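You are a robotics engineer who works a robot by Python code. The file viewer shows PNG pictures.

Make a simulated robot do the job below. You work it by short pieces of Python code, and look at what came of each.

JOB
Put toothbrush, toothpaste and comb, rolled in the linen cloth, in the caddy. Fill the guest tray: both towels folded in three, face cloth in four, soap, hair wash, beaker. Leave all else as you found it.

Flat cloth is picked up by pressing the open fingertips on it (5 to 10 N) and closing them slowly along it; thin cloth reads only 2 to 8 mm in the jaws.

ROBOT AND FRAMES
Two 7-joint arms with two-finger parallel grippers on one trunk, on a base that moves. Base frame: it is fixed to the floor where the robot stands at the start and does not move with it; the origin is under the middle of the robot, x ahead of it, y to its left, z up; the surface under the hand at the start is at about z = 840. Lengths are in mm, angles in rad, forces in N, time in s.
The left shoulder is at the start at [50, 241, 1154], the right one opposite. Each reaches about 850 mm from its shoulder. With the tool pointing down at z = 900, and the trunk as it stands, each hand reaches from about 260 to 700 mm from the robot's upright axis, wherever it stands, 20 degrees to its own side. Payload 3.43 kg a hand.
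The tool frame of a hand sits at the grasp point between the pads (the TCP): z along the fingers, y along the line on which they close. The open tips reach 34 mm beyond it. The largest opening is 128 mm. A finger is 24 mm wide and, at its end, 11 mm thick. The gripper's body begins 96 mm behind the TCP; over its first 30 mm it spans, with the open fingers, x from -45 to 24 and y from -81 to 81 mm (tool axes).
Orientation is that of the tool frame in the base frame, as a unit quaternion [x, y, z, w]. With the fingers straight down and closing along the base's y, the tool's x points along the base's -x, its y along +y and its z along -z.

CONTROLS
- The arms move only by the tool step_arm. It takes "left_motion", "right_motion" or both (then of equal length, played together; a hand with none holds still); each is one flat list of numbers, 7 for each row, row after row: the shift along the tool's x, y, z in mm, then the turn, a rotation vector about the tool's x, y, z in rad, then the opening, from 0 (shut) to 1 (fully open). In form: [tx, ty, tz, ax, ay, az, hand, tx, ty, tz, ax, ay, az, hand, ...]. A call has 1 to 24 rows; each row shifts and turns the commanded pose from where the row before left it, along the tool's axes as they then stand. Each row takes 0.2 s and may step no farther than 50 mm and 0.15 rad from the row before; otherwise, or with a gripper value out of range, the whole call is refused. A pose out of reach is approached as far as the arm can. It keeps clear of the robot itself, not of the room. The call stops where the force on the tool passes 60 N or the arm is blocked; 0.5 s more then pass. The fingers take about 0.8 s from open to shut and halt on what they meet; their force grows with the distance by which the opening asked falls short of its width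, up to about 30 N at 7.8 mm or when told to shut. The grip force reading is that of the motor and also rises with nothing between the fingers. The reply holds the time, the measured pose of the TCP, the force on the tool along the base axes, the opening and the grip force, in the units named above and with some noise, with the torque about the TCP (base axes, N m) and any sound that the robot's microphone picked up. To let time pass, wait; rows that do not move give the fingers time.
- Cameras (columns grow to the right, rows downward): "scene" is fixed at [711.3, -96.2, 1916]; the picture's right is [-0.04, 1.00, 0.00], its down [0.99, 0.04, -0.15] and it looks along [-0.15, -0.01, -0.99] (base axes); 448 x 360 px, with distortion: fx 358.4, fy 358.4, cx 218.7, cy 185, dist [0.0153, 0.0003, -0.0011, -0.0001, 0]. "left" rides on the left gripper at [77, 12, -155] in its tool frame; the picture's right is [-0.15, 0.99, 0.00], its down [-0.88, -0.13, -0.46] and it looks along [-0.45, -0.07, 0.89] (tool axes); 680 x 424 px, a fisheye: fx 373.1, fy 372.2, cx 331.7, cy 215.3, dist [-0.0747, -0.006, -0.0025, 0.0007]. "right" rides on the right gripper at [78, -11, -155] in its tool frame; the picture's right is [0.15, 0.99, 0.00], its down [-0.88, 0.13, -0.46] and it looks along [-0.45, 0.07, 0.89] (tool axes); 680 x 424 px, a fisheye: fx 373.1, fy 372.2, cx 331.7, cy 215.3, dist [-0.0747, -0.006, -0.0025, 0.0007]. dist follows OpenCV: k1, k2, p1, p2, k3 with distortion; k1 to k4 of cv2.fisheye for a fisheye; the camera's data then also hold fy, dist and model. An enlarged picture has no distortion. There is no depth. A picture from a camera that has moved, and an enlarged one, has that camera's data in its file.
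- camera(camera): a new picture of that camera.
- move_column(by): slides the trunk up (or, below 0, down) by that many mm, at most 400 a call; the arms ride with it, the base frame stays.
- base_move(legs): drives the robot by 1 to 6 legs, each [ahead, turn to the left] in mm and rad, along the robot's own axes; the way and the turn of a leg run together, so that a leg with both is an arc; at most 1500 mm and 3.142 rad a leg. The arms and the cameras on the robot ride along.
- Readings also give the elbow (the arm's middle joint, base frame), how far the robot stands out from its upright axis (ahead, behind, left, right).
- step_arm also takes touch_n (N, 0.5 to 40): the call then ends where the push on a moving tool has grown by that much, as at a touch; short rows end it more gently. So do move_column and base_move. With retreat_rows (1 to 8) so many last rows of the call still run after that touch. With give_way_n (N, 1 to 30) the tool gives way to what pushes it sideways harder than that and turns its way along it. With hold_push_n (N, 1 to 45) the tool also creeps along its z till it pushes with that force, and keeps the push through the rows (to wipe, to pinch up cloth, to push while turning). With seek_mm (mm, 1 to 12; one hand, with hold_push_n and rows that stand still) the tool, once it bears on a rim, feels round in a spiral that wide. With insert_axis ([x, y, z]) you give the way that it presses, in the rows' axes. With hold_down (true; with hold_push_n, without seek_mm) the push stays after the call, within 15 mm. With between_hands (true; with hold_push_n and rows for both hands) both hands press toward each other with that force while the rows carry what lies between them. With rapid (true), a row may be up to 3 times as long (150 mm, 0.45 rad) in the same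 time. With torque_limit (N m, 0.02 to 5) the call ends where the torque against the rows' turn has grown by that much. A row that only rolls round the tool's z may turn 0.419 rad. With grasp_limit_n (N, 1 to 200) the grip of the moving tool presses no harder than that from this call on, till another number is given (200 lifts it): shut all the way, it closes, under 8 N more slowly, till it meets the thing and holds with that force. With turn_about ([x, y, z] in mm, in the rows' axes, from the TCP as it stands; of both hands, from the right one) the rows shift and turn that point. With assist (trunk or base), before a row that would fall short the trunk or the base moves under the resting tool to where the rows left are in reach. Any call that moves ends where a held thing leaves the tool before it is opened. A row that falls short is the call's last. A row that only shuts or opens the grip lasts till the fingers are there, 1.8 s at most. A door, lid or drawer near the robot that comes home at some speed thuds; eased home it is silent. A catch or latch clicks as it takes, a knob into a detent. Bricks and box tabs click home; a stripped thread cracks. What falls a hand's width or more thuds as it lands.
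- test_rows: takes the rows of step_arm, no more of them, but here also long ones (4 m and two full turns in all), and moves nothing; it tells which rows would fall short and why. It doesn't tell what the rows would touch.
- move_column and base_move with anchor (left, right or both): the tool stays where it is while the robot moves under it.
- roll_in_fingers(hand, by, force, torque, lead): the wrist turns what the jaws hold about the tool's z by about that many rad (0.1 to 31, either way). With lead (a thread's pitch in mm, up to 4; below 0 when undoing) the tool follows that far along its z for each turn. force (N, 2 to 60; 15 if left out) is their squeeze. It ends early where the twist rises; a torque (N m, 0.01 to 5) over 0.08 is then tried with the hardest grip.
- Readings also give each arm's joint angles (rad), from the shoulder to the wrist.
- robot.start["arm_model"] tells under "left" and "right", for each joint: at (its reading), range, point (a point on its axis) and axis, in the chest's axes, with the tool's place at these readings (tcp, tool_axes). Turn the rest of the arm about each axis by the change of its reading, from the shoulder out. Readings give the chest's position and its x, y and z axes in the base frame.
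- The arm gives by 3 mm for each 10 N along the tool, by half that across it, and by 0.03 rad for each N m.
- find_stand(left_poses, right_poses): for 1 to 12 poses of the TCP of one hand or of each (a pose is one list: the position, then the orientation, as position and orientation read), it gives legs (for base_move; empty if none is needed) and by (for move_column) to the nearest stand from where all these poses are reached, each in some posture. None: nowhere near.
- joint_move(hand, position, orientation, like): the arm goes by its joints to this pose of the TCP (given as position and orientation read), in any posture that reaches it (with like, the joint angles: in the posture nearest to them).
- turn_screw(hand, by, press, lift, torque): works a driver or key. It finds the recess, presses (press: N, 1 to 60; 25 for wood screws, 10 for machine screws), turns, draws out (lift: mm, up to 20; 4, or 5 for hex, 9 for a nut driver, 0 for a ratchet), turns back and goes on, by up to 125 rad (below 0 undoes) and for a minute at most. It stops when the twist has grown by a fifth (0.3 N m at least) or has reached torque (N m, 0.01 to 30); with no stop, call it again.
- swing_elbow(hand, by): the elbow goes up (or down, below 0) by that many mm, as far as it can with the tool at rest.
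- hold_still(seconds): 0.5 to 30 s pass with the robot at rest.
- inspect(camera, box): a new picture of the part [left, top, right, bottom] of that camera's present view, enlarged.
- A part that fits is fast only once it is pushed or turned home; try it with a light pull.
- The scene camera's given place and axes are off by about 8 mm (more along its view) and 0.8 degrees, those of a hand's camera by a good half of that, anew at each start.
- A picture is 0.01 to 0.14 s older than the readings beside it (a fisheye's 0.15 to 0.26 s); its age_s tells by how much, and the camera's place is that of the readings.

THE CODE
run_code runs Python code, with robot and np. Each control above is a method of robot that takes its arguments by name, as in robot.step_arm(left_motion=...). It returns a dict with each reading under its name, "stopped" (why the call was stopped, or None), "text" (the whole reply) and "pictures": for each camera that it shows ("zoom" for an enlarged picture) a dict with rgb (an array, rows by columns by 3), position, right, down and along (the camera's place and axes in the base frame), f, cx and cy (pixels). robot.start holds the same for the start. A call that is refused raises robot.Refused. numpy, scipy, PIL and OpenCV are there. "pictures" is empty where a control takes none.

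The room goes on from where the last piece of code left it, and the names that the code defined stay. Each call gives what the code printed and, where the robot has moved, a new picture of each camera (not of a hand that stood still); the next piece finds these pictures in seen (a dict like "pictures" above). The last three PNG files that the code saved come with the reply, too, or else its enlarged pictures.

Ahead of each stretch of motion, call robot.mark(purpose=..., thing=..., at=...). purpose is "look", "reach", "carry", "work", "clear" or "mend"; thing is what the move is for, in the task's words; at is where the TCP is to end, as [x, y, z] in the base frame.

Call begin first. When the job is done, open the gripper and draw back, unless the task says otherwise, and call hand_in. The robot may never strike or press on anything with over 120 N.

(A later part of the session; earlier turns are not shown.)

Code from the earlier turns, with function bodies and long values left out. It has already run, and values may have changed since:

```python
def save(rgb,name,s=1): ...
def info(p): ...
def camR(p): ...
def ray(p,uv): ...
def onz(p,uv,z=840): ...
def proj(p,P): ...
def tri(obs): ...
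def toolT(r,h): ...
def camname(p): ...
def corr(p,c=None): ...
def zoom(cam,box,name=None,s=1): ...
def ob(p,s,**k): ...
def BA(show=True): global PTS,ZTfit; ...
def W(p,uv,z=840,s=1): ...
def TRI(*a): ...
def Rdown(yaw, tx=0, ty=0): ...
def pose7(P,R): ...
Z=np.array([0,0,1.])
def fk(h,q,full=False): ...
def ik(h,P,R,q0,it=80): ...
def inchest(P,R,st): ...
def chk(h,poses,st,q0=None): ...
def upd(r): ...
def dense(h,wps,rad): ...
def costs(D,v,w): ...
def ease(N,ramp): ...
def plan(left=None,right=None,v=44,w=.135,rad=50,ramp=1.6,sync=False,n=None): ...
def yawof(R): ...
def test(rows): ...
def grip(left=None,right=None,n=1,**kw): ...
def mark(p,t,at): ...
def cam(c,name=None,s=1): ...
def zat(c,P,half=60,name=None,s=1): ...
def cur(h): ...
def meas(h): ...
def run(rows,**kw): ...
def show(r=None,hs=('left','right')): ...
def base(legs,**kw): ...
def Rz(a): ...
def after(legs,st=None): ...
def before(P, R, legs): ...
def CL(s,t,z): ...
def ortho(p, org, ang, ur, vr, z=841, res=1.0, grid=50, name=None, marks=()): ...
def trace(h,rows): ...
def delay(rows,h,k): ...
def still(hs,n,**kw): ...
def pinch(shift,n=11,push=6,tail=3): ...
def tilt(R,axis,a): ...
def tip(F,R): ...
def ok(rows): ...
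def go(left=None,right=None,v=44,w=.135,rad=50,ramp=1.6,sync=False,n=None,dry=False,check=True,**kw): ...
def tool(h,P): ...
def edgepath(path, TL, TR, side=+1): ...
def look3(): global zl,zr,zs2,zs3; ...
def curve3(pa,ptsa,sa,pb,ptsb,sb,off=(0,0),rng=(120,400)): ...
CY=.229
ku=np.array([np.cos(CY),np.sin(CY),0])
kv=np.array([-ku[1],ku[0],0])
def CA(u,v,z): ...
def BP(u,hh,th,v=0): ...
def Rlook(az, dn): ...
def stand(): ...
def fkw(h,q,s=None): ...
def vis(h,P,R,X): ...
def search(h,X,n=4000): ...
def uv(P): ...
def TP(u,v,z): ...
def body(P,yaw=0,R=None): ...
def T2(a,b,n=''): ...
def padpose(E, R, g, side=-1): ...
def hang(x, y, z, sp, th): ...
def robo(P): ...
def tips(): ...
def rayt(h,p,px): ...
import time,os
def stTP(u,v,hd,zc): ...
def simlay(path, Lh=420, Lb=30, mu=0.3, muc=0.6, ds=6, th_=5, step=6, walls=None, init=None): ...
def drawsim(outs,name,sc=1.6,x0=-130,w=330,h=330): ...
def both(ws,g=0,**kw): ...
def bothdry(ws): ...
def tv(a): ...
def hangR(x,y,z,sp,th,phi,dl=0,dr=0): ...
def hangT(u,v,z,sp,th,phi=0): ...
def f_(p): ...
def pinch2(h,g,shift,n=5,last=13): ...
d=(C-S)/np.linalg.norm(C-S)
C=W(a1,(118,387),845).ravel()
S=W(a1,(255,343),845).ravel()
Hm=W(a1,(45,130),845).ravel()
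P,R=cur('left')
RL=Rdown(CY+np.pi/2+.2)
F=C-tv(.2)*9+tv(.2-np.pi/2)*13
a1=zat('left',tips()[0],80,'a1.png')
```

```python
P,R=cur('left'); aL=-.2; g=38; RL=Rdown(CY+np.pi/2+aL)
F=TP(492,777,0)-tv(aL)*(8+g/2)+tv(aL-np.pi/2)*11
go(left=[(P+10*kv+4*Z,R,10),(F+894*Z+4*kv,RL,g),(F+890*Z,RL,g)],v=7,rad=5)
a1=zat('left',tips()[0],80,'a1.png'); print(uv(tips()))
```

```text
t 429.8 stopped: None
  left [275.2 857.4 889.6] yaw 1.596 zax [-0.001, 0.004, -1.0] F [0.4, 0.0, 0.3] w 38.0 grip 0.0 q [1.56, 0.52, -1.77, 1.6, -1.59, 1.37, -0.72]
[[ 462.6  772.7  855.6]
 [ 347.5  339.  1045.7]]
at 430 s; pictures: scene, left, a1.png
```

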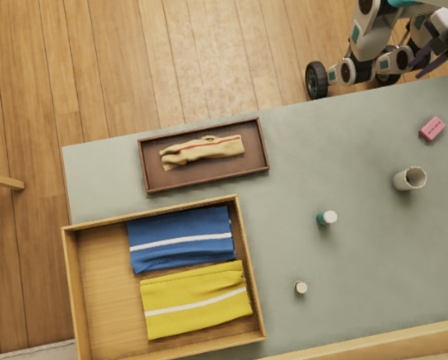

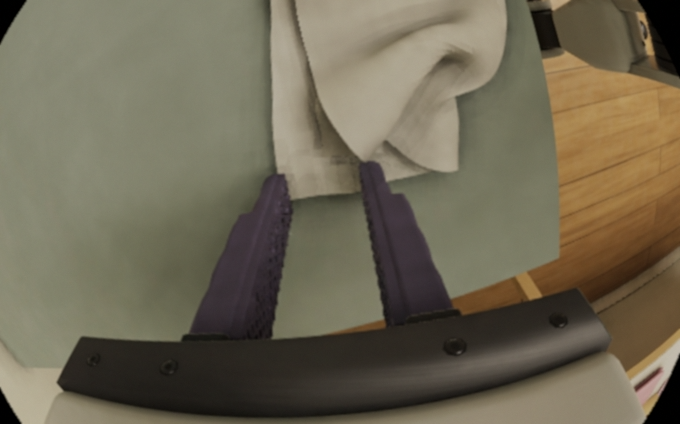

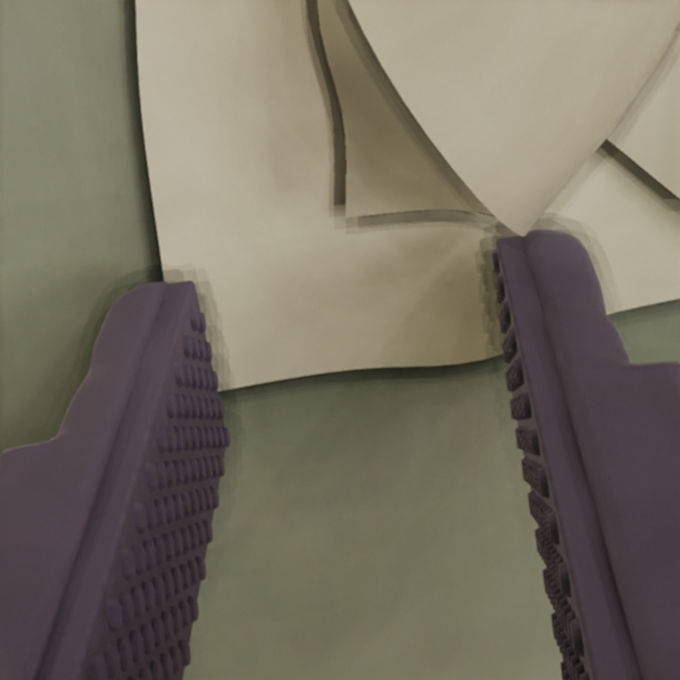

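```python
for px in [(163,282),(140,100),(220,390),(430,367),(610,313)]: print(px,np.round(tool('left',W(a1,px,845).ravel()),1))
for px,z_ in [((345,217),850),((490,213),852),((522,235),865),((522,235),875)]: print('flap',np.round(tool('left',W(a1,px,z_).ravel()),1))
```

```text
(163, 282) [  9.4 -24.6  44.5]
(140, 100) [ 34.7 -22.3  44.4]
(220, 390) [ -7.9 -19.9  44.6]
(430, 367) [-8.7 10.4 44.7]
(610, 313) [-4.1 36.4 44.7]
flap [16.7  2.1 39.5]
flap [15.1 21.1 37.6]
flap [16.1 24.3 24.6]
flap [19.6 23.7 14.5]
at 430 s; pictures: none, as the robot has not moved
```

```python
P,R=cur('left'); P=P+R@np.array([3.5,2,0]); P[2]=880
go(left=[(P,R,38)],v=4,ramp=0)
still(['left'],4,hold_push_n=6)
run({'left':pinch2('left',38,tv(aL)*4,n=7,last=12)},hold_push_n=6)
a1=zat('left',tips()[0],80,'a1.png')
```

```text
t 430.7 stopped: None
  left [274.8 853.3 881.1] yaw 1.596 zax [-0.001, 0.004, -1.0] F [-0.3, -0.3, 0.2] w 38.0 grip 0.1 q [1.54, 0.51, -1.78, 1.59, -1.6, 1.35, -0.71]
t 431.7 stopped: None
  left [275.8 852.8 877.8] yaw 1.596 zax [-0.0, 0.003, -1.0] F [-2.2, 1.0, 6.1] w 38.2 grip 0.2 q [1.54, 0.51, -1.78, 1.59, -1.61, 1.35, -0.71]
t 436.7 stopped: None
  left [277.7 852.9 877.3] yaw 1.596 zax [0.003, -0.008, -1.0] F [-2.1, -1.2, 5.6] w 4.6 grip 30.1 q [1.53, 0.51, -1.77, 1.58, -1.6, 1.34, -0.72]
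at 437 s; pictures: scene, left, a1.png
```

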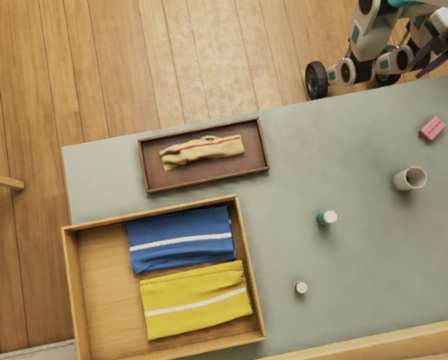

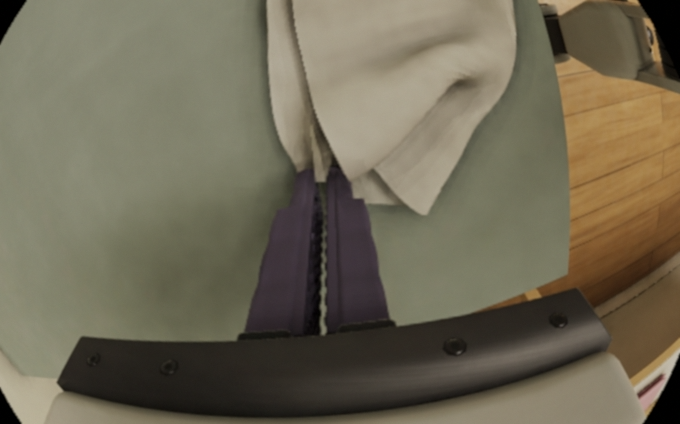

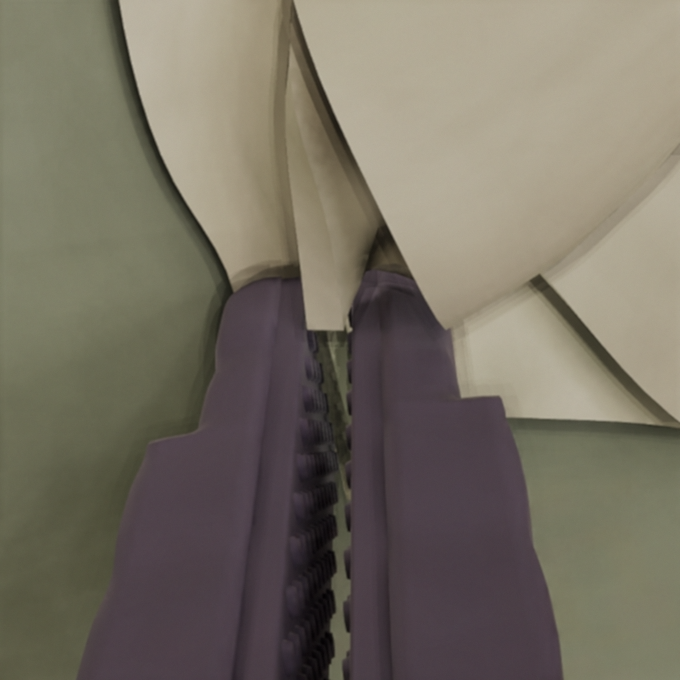

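```python
RL=Rdown(CY+np.pi/2-.1)
go(left=[(*tip(TP(478,772,890),RL),0),(*tip(TP(505,765,945),RL),0)],v=16,rad=20)
time.sleep(.5)
a1=zoom('left',[200,0,560,260],'a1.png'); pr2=zoom('right',[380,0,680,150],'r.png')
```

```text
t 438.9 stopped: None
  left [319.  860.4 979.1] yaw 1.691 zax [0.002, -0.007, -1.0] F [-0.2, -1.0, 0.4] w 4.5 grip 30.1 q [1.68, 0.44, -1.67, 1.4, -1.46, 1.53, -0.75]
at 439 s; pictures: scene, left, a1.png, r.png
```

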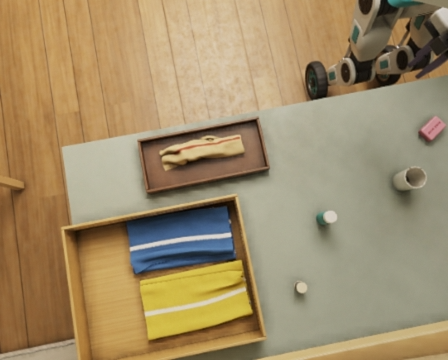

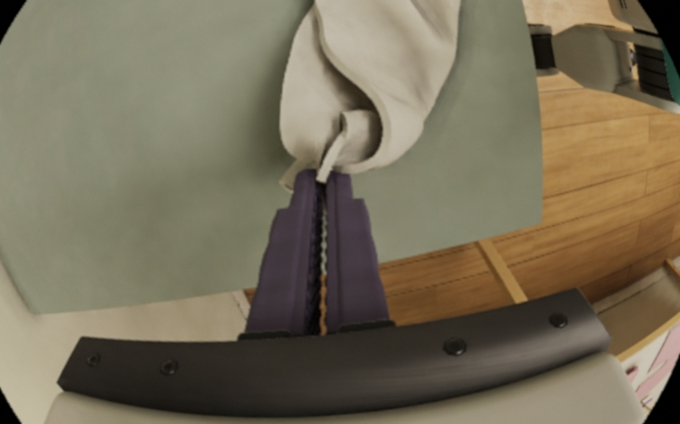

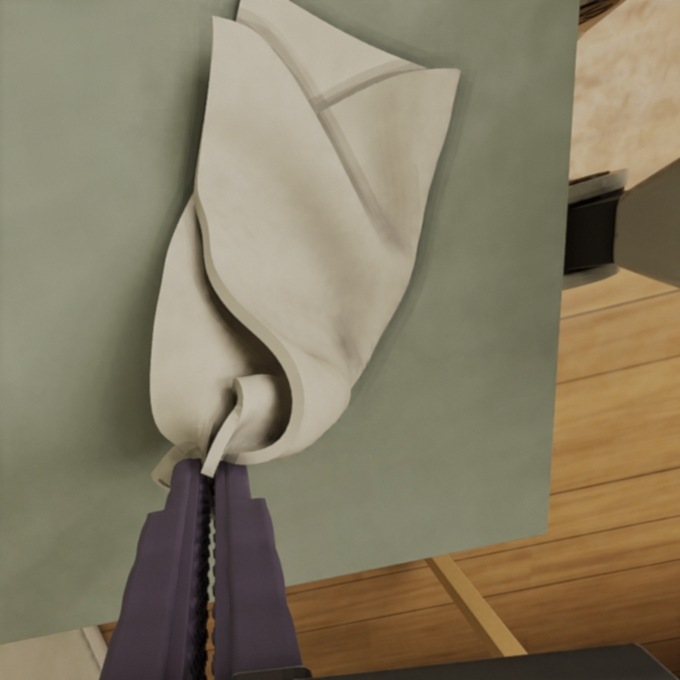

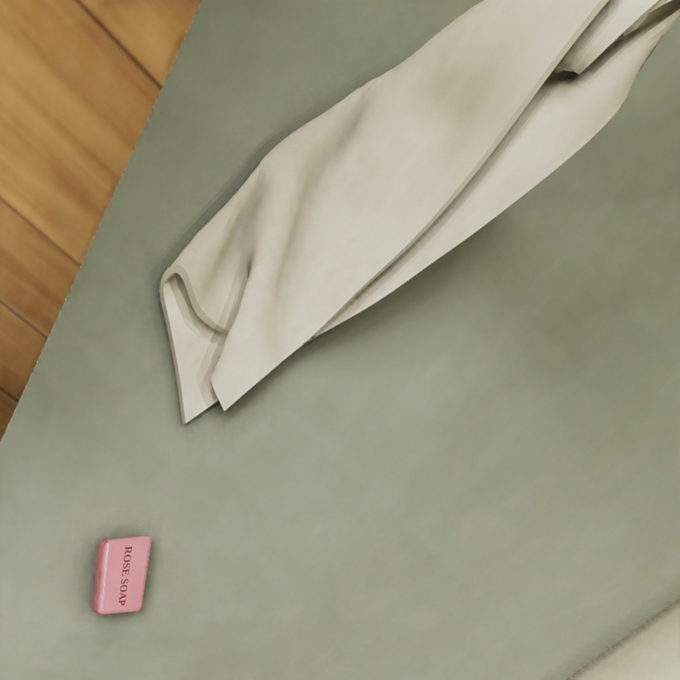

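```python
grip(left=5.2)
time.sleep(.5)
a1=zoom('left',[200,0,560,260],'a1.png'); a2=zat('left',tips()[0],60,'a2.png')
```

```text
t 440.0 stopped: None
  left [318.9 860.7 978.9] yaw 1.692 zax [0.002, -0.007, -1.0] F [-0.2, -0.4, 0.0] w 4.4 grip 0.0 q [1.68, 0.44, -1.67, 1.4, -1.46, 1.53, -0.75]
at 440 s; pictures: scene, a1.png, a2.png
```

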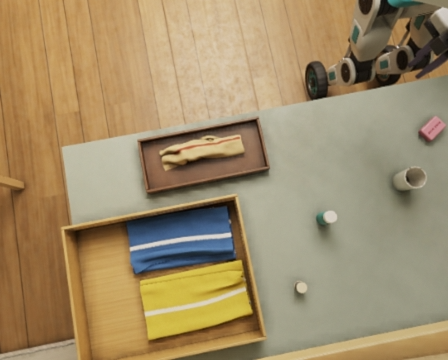

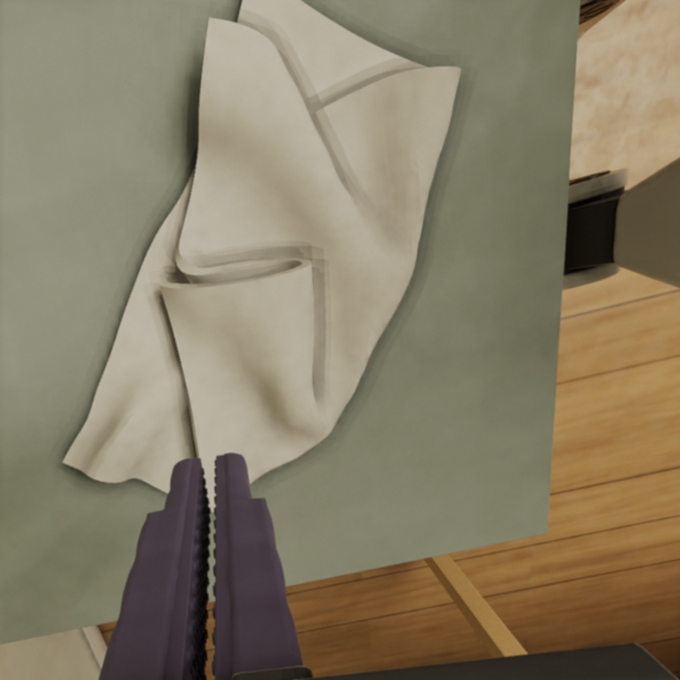

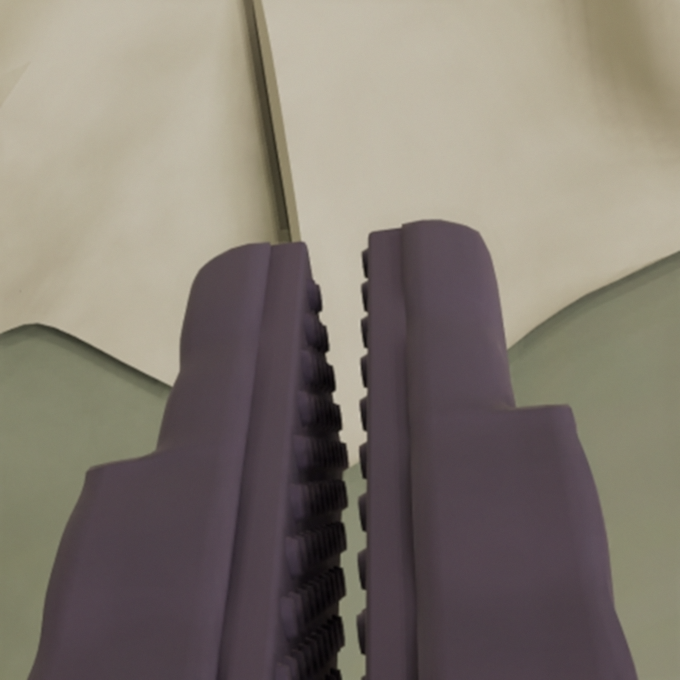

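```python
pl=zoom('left',[180,0,560,230]); pr2=zoom('right',[380,0,680,150],'r.png')
im1=ortho(pl,(0,0),CY,(340,600),(560,820),z=846,res=.5,grid=20); im2=ortho(pr2,(0,0),CY,(340,600),(560,820),z=846,res=.5,grid=20)
save(np.hstack([im1,im2]),'o.png')
```

```text
at 440 s; pictures: r.png, o.png
```

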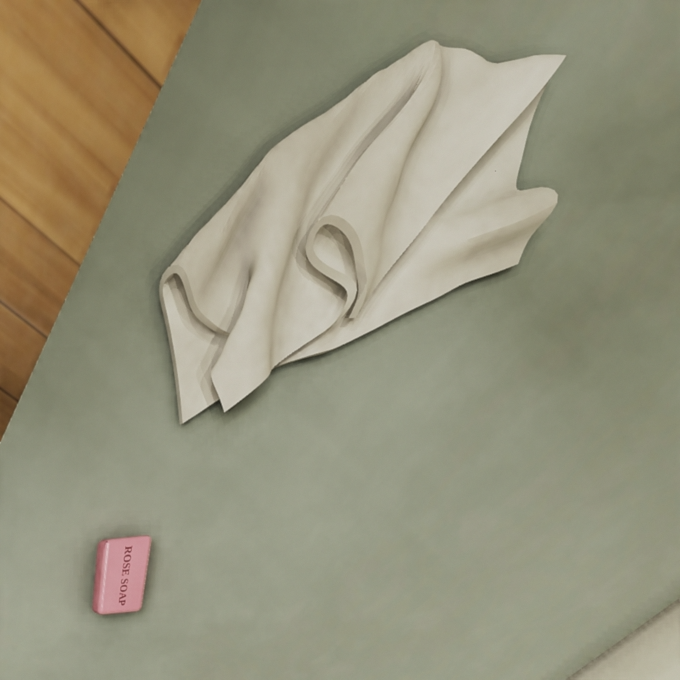

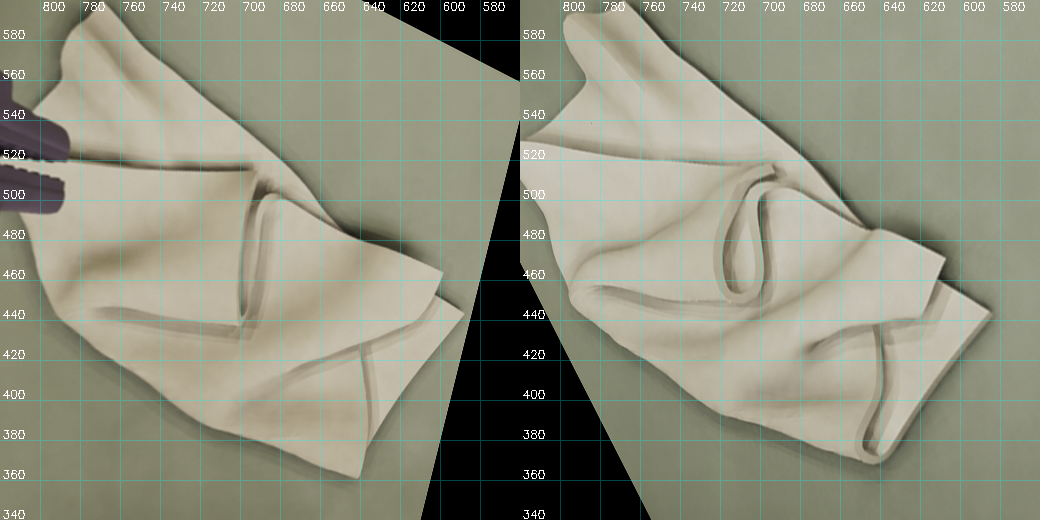

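```python
a1=zoom('left',[250,120,410,280],'a1.png'); a2=zoom('left',[260,0,420,100],'a2.png')
for px in [(565,55),(495,62),(435,42),(500,135),(430,225),(357,318),(518,263),(224,410),(211,372),(225,335),(272,368),(180,423),(220,400)]:
    print(px,[np.round(uv(W(pr2,px,z_))[0,:2]).tolist() for z_ in(845,855)])
r3=zoom('right',[420,0,600,40],'r.png')
```

```text
(565, 55) [[529.0, 831.0], [524.0, 820.0]]
(495, 62) [[493.0, 809.0], [488.0, 799.0]]
(435, 42) [[452.0, 796.0], [448.0, 786.0]]
(500, 135) [[526.0, 795.0], [521.0, 785.0]]
(430, 225) [[524.0, 751.0], [519.0, 742.0]]
(357, 318) [[521.0, 696.0], [515.0, 689.0]]
(518, 263) [[601.0, 769.0], [594.0, 760.0]]
(224, 410) [[471.0, 609.0], [467.0, 603.0]]
(211, 372) [[442.0, 621.0], [439.0, 616.0]]
(225, 335) [[436.0, 642.0], [433.0, 636.0]]
(272, 368) [[485.0, 646.0], [481.0, 640.0]]
(180, 423) [[443.0, 585.0], [440.0, 580.0]]
(220, 400) [[463.0, 612.0], [459.0, 607.0]]
at 440 s; pictures: a1.png, a2.png, r.png
```

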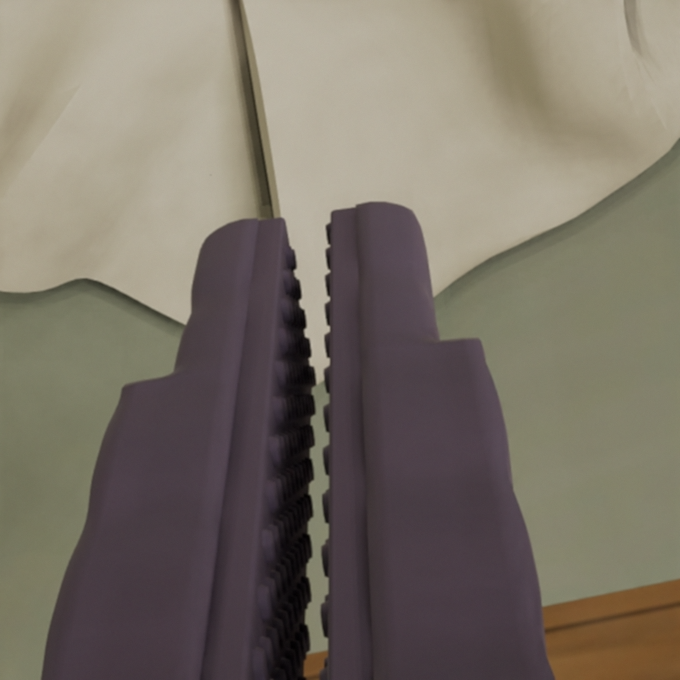

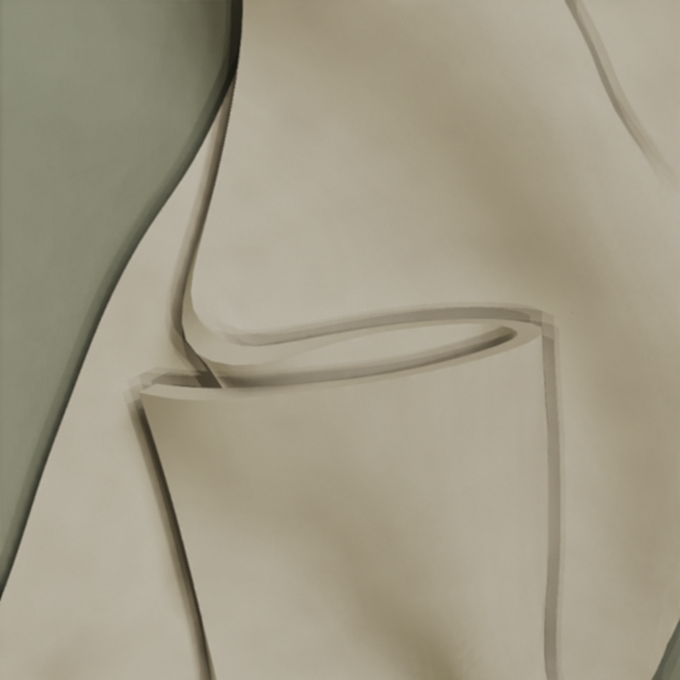

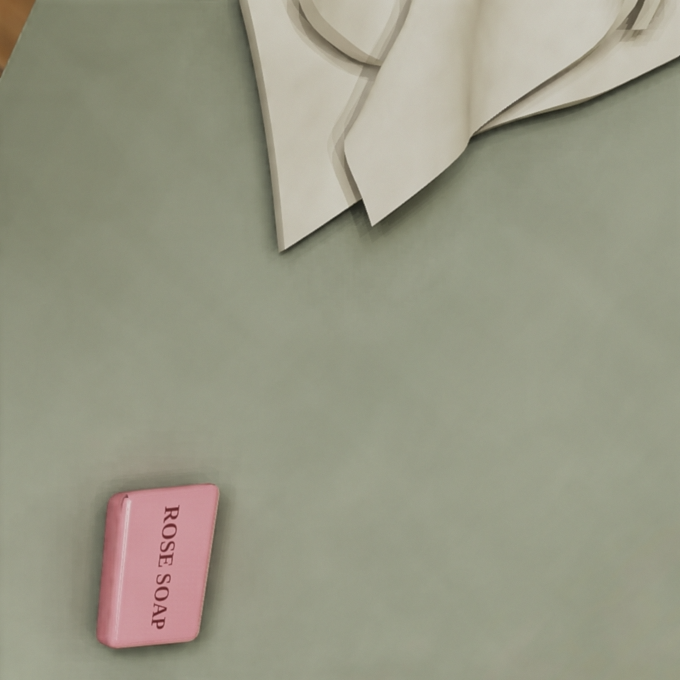

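```python
LR=W(r3,(281,250),845).ravel(); e1=W(r3,(360,200),845).ravel()-LR; e1/=np.linalg.norm(e1); e2=W(r3,(255,60),845).ravel()-LR; e2/=np.linalg.norm(e2)
print(np.round(uv(LR),1),np.round([e1@ku,e1@kv,e2@ku,e2@kv],2))
a_=np.arctan2(e1@kv,e1@ku); RR=Rdown(CY+a_-np.pi/2); e1=RR[:,1]; e2=RR[:,0]
F=LR+e1*7+e2*14; F[2]=0
RL=Rdown(CY+np.pi/2-.6)
mark('mend','face cloth',F+878*Z)
go(left=[(*tip(TP(540,830,960),RL),38)],right=[(*tip(F+960*Z-20*e1,RR),0),(*tip(F+862*Z,RR),0)],v=30,rad=25)
a2=zat('right',tips()[1],100,'a2.png'); print(uv(tips()))
```

```text
[[444.1 585.  845. ]] [ 0.5  0.8 -0.8  0.6]
t 443.4 stopped: None
  left [337.3 931.7 991.6] yaw 1.205 zax [-0.001, -0.006, -1.0] F [-0.3, 0.4, 0.3] w 37.6 grip 0.0 q [1.68, 0.51, -1.64, 1.25, -1.47, 1.58, -1.45]
  right [288.7 681.1 894.1] yaw -0.346 zax [-0.0, -0.002, -1.0] F [0.0, -0.8, -0.3] w 0.0 grip 23.1 q [1.61, 0.31, -1.82, 1.6, -1.54, 1.34, -1.26]
[[539.9 830.6 957.6]
 [435.7 597.7 860.1]]
at 443 s; pictures: scene, right, left, a2.png
```

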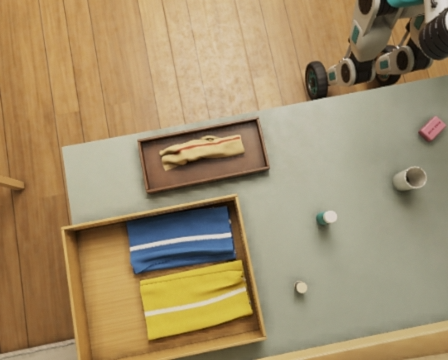

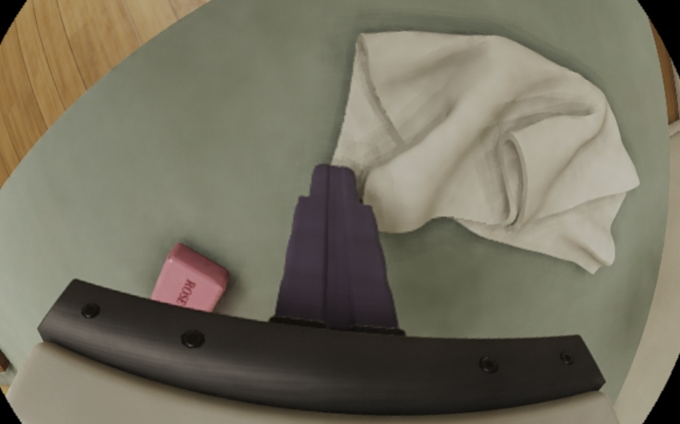

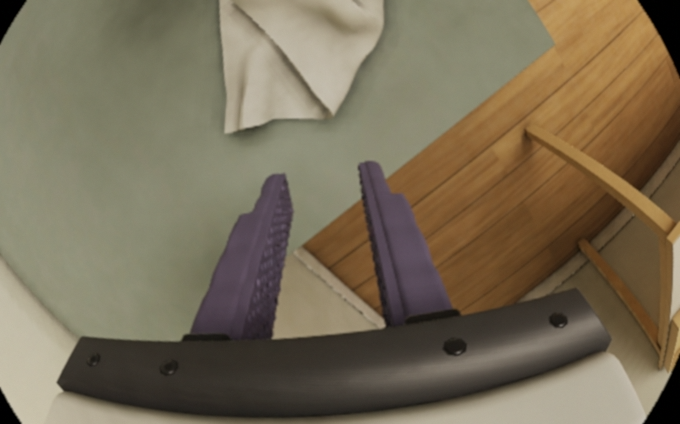

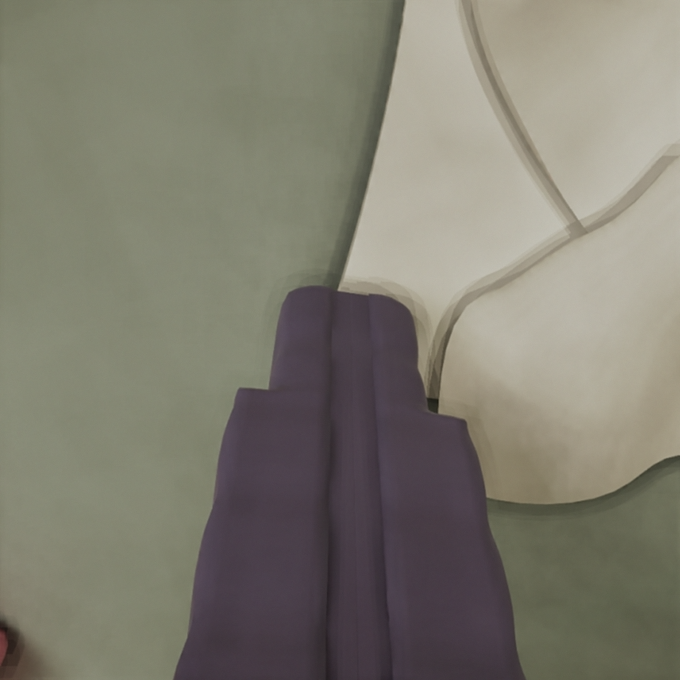

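```python
for px in [(338,290),(380,130),(432,398)]: print(px,np.round(tool('right',W(a2,px,845).ravel()),1))
for px in [(462,305),(440,390),(580,232),(490,498)]: print('flap',px,[np.round(tool('right',W(a2,px,z_).ravel()),1).tolist() for z_ in(850,858)])
```

```text
(338, 290) [ 6.1 -1.3 49.1]
(380, 130) [35.1  1.3 49.1]
(432, 398) [-12.1  19.4  49.1]
flap (462, 305) [[8.5, 20.4, 44.1], [11.2, 19.0, 36.1]]
flap (440, 390) [[-8.1, 19.7, 44.1], [-4.7, 18.4, 36.1]]
flap (580, 232) [[24.5, 37.5, 44.0], [26.6, 35.5, 36.0]]
flap (490, 498) [[-28.7, 33.5, 44.0], [-24.5, 31.6, 36.0]]
at 443 s; pictures: none, as the robot has not moved
```

```python
P,R=cur('right'); Ft=P+34*R[:,2]+R@np.array([1.5,6.5,0]); Ft[2]=846
RT=tilt(RR,e2,.07)
if (RT@[0,-1,0])[2]>0: RT=tilt(RR,e2,-.07)
print('outer finger lower:',(RT@[0,-1,0])[2])
go(right=[(*tip(Ft+10*Z,RT),0),(*tip(Ft,RT),0)],v=5,ramp=0,rad=4)
still(['right'],4,hold_push_n=4)
s=RT.T@(e1*21); n=6
rows=np.zeros((n+1,7)); rows[:n,6]=np.linspace(0,42,n+1)[1:]/128; rows[n,6]=42/128; rows[1:,:3]=s/n; rows[0,1]=.01
run({'right':rows},hold_push_n=4)
a2=zat('right',tips()[1],100,'a2.png'); print(uv(tips()))
```

```text
outer finger lower: -0.06994284733753275
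t 444.7 stopped: None
  right [288.8 685.2 881.4] yaw -0.348 zax [0.018, 0.068, -0.998] F [-1.0, -0.5, 0.4] w 0.0 grip 23.5 q [1.58, 0.35, -1.83, 1.64, -1.6, 1.25, -1.24]
t 445.7 stopped: None
  right [288.6 685.8 877.1] yaw -0.346 zax [0.018, 0.068, -0.998] F [-0.5, -0.6, 4.0] w 0.0 grip 23.4 q [1.57, 0.34, -1.83, 1.64, -1.6, 1.25, -1.24]
t 448.1 stopped: None
  right [296.  704.2 877.9] yaw -0.344 zax [0.018, 0.06, -0.998] F [-0.3, -1.7, 4.8] w 42.0 grip 0.3 q [1.57, 0.28, -1.82, 1.55, -1.59, 1.26, -1.26]
[[539.7 830.8 957.8]
 [449.2 620.5 844. ]]
at 448 s; pictures: scene, right, a2.png
```

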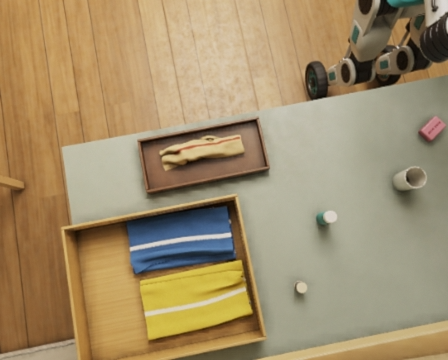

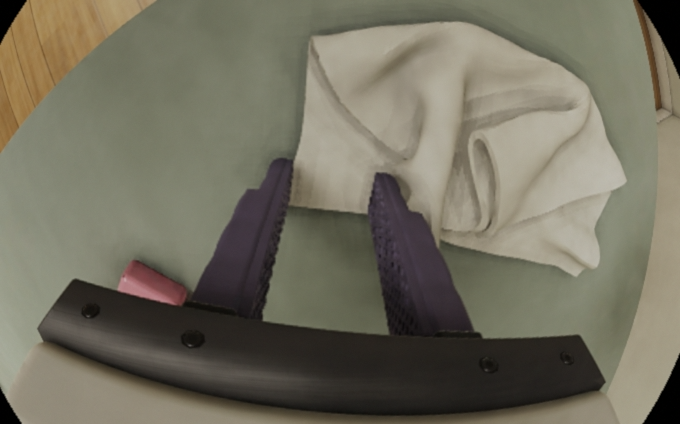

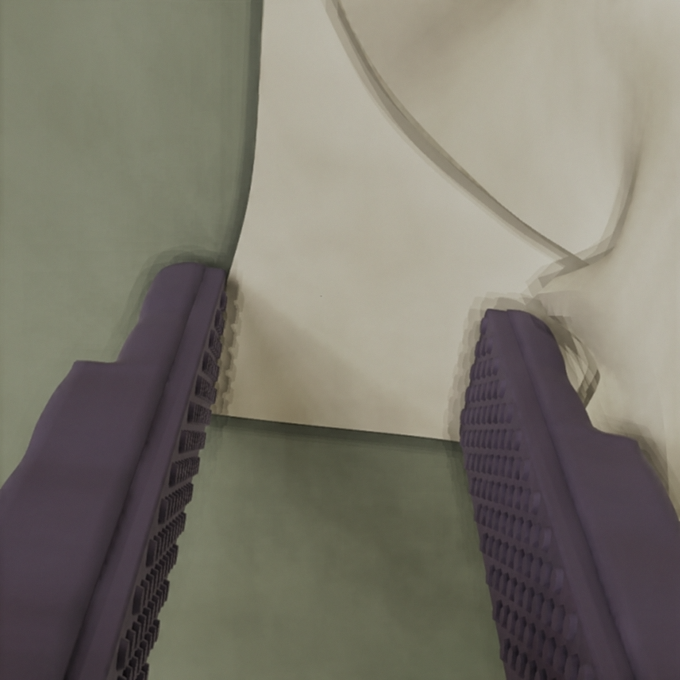

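```python
for px in [(213,414),(460,441),(228,270),(255,140),(262,0)]: print(px,np.round(tool('right',W(a2,px,845).ravel()),1))
for px in [(335,0),(375,75),(420,140),(500,210),(580,262),(535,290)]: print('flap',px,[np.round(tool('right',W(a2,px,z_).ravel()),1).tolist() for z_ in(849,860)])
cl=cam('left'); print(np.round(uv(W(cl,[(225,134),(222,50),(272,119)],846))).tolist())
```

```text
(213, 414) [-13.4 -20.3  31.7]
(460, 441) [-13.3  23.1  34.4]
(228, 270) [ 12.7 -20.6  31.7]
(255, 140) [ 34.  -18.7  31.9]
(262, 0) [ 54.2 -20.1  31.9]
flap (335, 0) [[56.2, -9.6, 28.5], [57.4, -9.7, 17.5]]
flap (375, 75) [[46.8, -2.2, 28.9], [48.6, -2.8, 17.9]]
flap (420, 140) [[38.4, 6.1, 29.4], [40.7, 5.0, 18.4]]
flap (500, 210) [[29.4, 20.5, 30.3], [32.3, 18.6, 19.2]]
flap (580, 262) [[22.9, 35.2, 31.2], [26.1, 32.3, 20.0]]
flap (535, 290) [[17.3, 29.0, 30.8], [20.9, 26.5, 19.7]]
[[600.0, 769.0, 846.0], [550.0, 716.0, 846.0], [562.0, 789.0, 846.0]]
at 448 s; pictures: none, as the robot has not moved
```

```python
P,R=cur('right')
LR=P+R@np.array([-13.4,-21.5,31.7]); LR[2]=0
aR=a_-np.pi/2; RR2=Rdown(CY+aR-np.pi/2); g=36
FR=LR-tv(aR)*(7+g/2)+e1*13
aL=-.735; RL=Rdown(CY+aL+np.pi/2); FL=TP(600,769,0)-tv(aL)*(8+19)+tv(aL-np.pi/2)*18
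print(uv([FL,FR]),np.linalg.norm(FL-FR))
go(right=[(P+22*Z-5*e1,RT,40),(FR+905*Z,RR2,g),(FR+890*Z,RR2,g)],left=[(FL+940*Z+30*kv,RL,38),(FL+915*Z+5*kv,RL,38),(FL+897*Z,RL,38)],v=20,rad=10,sync=True)
a1=zat('left',tips()[0],100,'a1.png'); a2=zat('right',tips()[1],100,'a2.png'); print(uv(tips()))
```

```text
[[567.9 773.8   0. ]
 [435.  619.7   0. ]] 203.44960995737486
t 452.0 stopped: None
  left [376.8 882.2 894.7] yaw 1.065 zax [-0.002, -0.001, -1.0] F [-0.2, -0.5, 0.8] w 37.6 grip 0.1 q [1.51, 0.28, -1.69, 0.99, -1.55, 1.43, -1.62]
  right [281.3 702.3 888.4] yaw -1.919 zax [-0.001, 0.002, -1.0] F [-0.3, 0.0, -0.6] w 36.5 grip 0.1 q [1.58, 0.24, -1.81, 1.55, -1.56, 1.33, 0.33]
[[567.2 773.6 860.7]
 [433.4 620.2 854.4]]
at 452 s; pictures: scene, right, left, a1.png, a2.png
```

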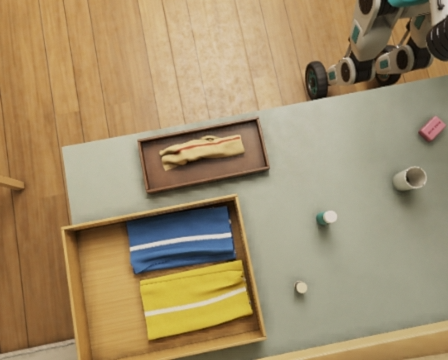

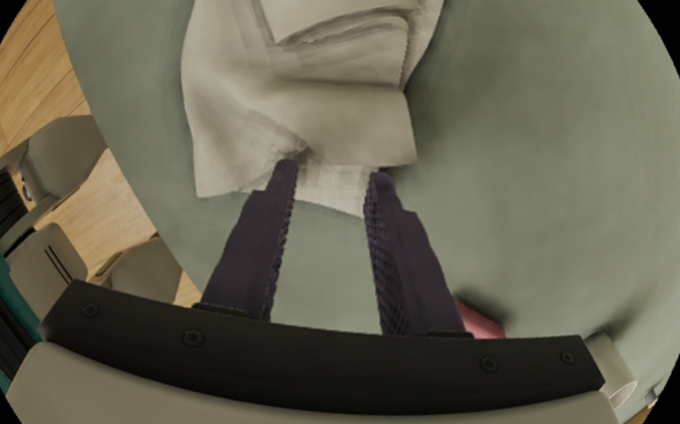

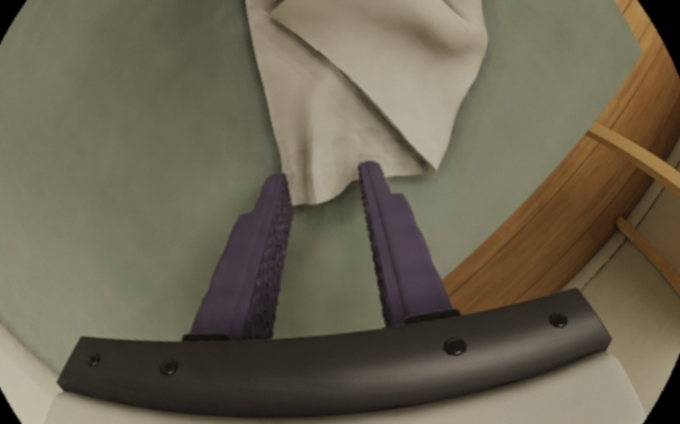

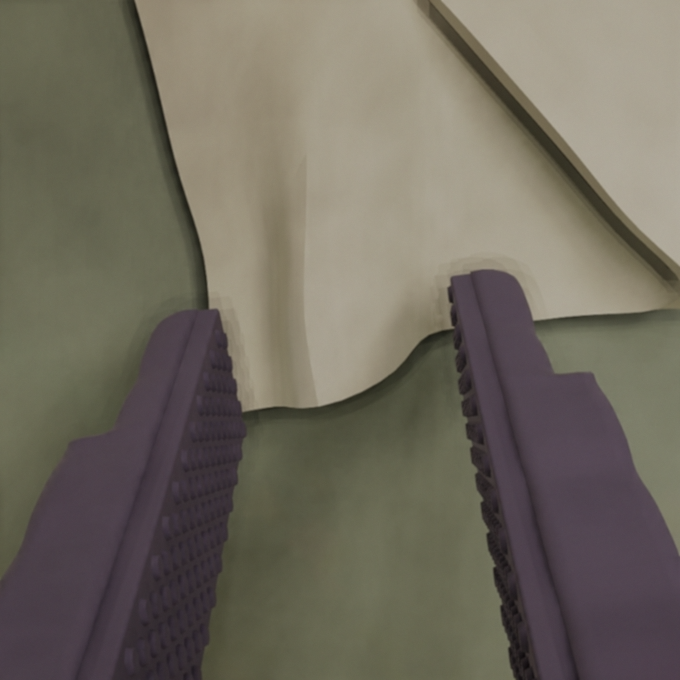

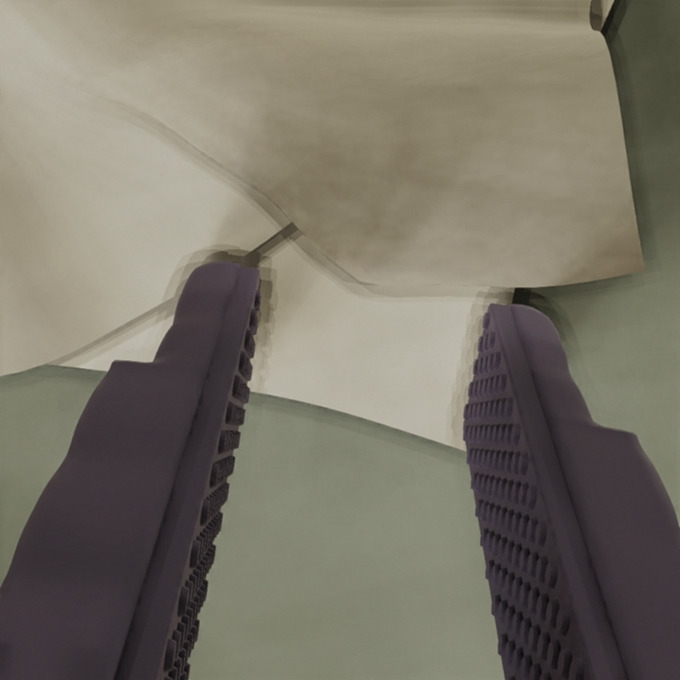

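```python
for px in [(252,392),(360,415),(465,450),(514,295)]: print('R',px,np.round(tool('right',W(a2,px,845).ravel()),1))
for px in [(365,283),(450,286),(530,287),(295,225),(250,255),(175,298)]: print('R flap',px,[np.round(tool('right',W(a2,px,z_).ravel()),1).tolist() for z_ in(849,858)])
for px in [(243,411),(318,406),(430,335),(535,320),(209,305),(180,170)]: print('L',px,np.round(tool('left',W(a1,px,845).ravel()),1))
for px in [(560,150),(679,275)]: print('L flap',px,np.round(tool('left',W(a1,px,851).ravel()),1))
```

```text
R (252, 392) [-14.1 -14.9  43.4]
R (360, 415) [-15.6   5.1  43.4]
R (465, 450) [-19.6  25.4  43.3]
R (514, 295) [11.4 27.9 43.4]
R flap (365, 283) [[10.8, 1.8, 39.4], [13.9, 1.4, 30.4]]
R flap (450, 286) [[12.6, 16.1, 39.4], [15.6, 14.9, 30.4]]
R flap (530, 287) [[14.5, 29.5, 39.4], [17.4, 27.7, 30.4]]
R flap (295, 225) [[18.9, -11.2, 39.4], [21.6, -11.0, 30.4]]
R flap (250, 255) [[12.7, -17.9, 39.4], [15.7, -17.4, 30.4]]
R flap (175, 298) [[3.1, -29.7, 39.5], [6.6, -28.6, 30.5]]
L (243, 411) [-15.4 -21.8  49.7]
L (318, 406) [-16.4  -7.5  49.7]
L (430, 335) [-5.1 15.4 49.7]
L (535, 320) [-4.9 34.9 49.7]
L (209, 305) [  6.6 -24.   49.7]
L (180, 170) [ 31.6 -24.   49.7]
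L flap (560, 150) [27.2 40.7 43.8]
L flap (679, 275) [ 2.3 60.  43.8]
at 452 s; pictures: none, as the robot has not moved
```

```python
PL,RL=cur('left'); PR,RR2=cur('right')
PL=PL+RL@np.array([6,2.5,0]); PR=PR+RR2@np.array([-4.5,2,0]); PL[2]=880; PR[2]=880
go(left=[(PL+6*Z,RL,38),(PL,RL,38)],right=[(PR+5*Z,RR2,36),(PR,RR2,36)],v=5,ramp=0,rad=3)
still(['left','right'],4,hold_push_n=6)
run({'left':pinch2('left',38,-tv(aL)*6,n=7,last=12),'right':pinch2('right',36,-tv(aR)*6,n=7,last=12)},hold_push_n=6)
a1=zat('left',tips()[0],80,'a1.png'); a2=zat('right',tips()[1],80,'a2.png'); print(uv(tips()))
```

```text
t 453.9 stopped: None
  left [371.7 878.1 881.4] yaw 1.065 zax [0.002, 0.001, -1.0] F [-0.9, -0.6, -0.1] w 37.6 grip 0.1 q [1.48, 0.29, -1.7, 1.01, -1.56, 1.4, -1.6]
  right [283.1 698.6 879.2] yaw -1.916 zax [-0.003, -0.002, -1.0] F [0.9, 0.0, 3.0] w 35.7 grip 0.1 q [1.57, 0.25, -1.82, 1.55, -1.57, 1.32, 0.33]
t 454.9 stopped: None
  left [373.9 878.9 877.6] yaw 1.065 zax [0.002, 0.001, -1.0] F [-0.2, 1.4, 6.4] w 37.5 grip 0.1 q [1.48, 0.28, -1.7, 1.01, -1.57, 1.39, -1.6]
  right [281.6 698.9 878.2] yaw -1.916 zax [-0.003, 0.0, -1.0] F [0.3, -1.0, 6.4] w 35.4 grip 0.0 q [1.56, 0.25, -1.82, 1.54, -1.57, 1.32, 0.32]
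t 463.9 stopped: None
  left [368.1 880.1 877.2] yaw 1.059 zax [0.013, -0.002, -1.0] F [0.7, -0.9, 6.6] w 11.0 grip 27.6 q [1.48, 0.31, -1.7, 1.06, -1.57, 1.38, -1.58]
  right [276.2 700.4 879.3] yaw -1.916 zax [0.005, 0.003, -1.0] F [2.2, -0.2, 6.2] w 2.8 grip 3.1 q [1.57, 0.24, -1.82, 1.56, -1.58, 1.31, 0.35]
[[558.7 773.4 843.2]
 [428.2 619.5 845.3]]
at 464 s; pictures: scene, right, left, a1.png, a2.png
```

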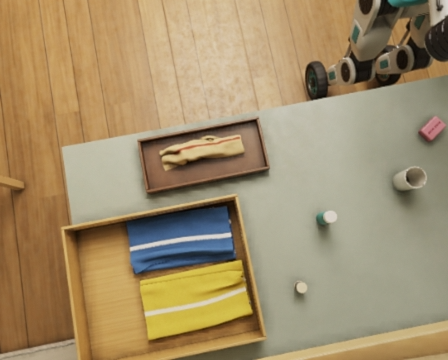

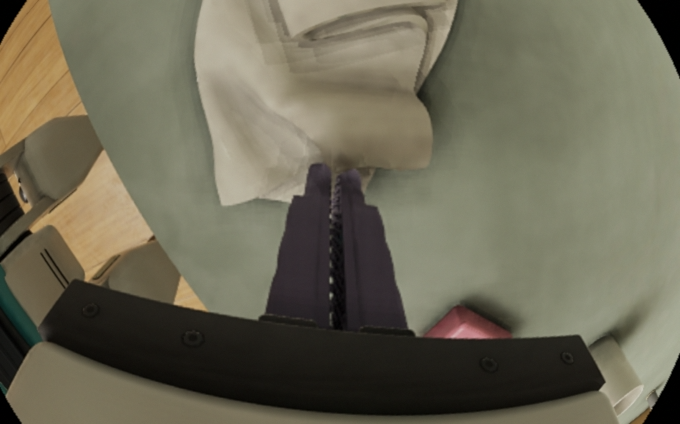

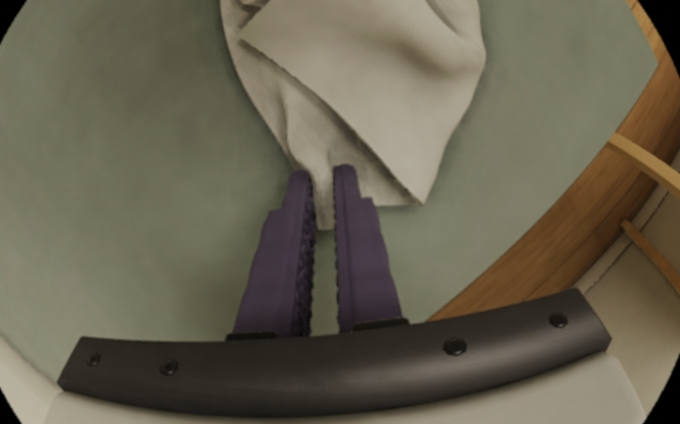

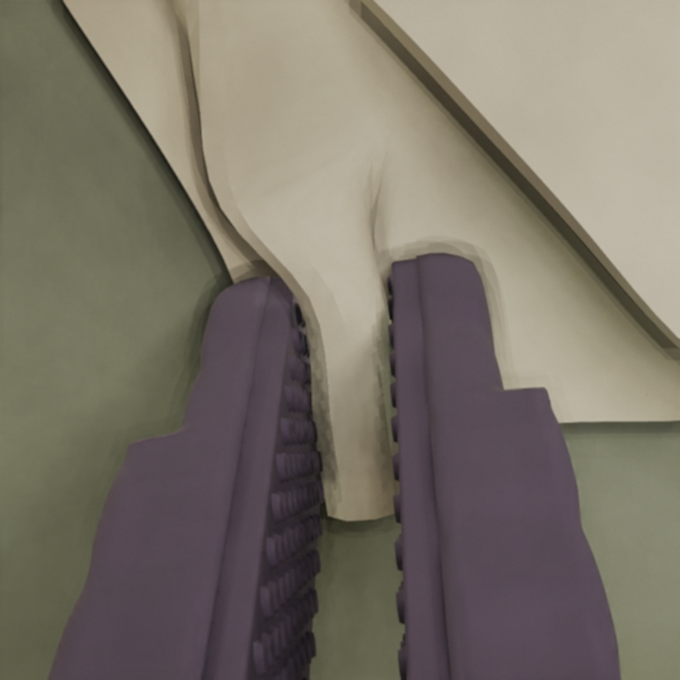

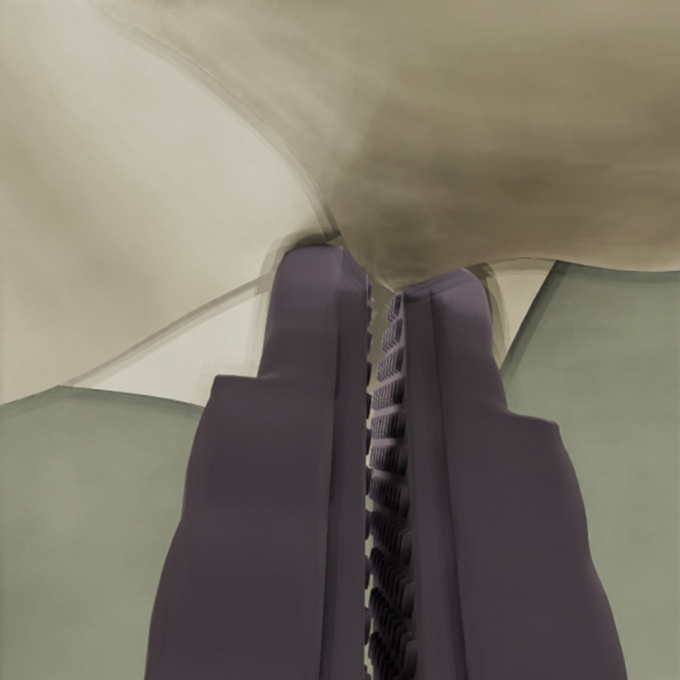

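```python
PL,RL=cur('left'); PR,RR2=cur('right')
go(left=[(PL+42*Z-8*ku+6*kv,RL,0)],right=[(PR+42*Z+6*ku-8*kv,RR2,0)],v=12)
a1=zat('left',tips()[0],130,'a1.png'); a2=zat('right',tips()[1],130,'a2.png'); print(uv(tips()))
```

```text
t 465.2 stopped: stopped in row 5 (right hand): the held thing left the tool; the commanded pose is now the measured one
  left [363.8 883.4 893.6] yaw 1.059 zax [0.007, -0.0, -1.0] F [-1.1, 0.2, -1.1] w 11.0 grip 27.9 q [1.5, 0.34, -1.69, 1.1, -1.57, 1.41, -1.57]
  right [280.  697.5 895.6] yaw -1.916 zax [0.002, 0.001, -1.0] F [-0.1, -0.5, -0.5] w 0.1 grip 23.6 q [1.59, 0.26, -1.8, 1.58, -1.55, 1.34, 0.34]
[[555.1 777.7 859.6]
 [431.1 615.8 861.6]]
at 465 s; pictures: scene, right, left, a1.png, a2.png
```

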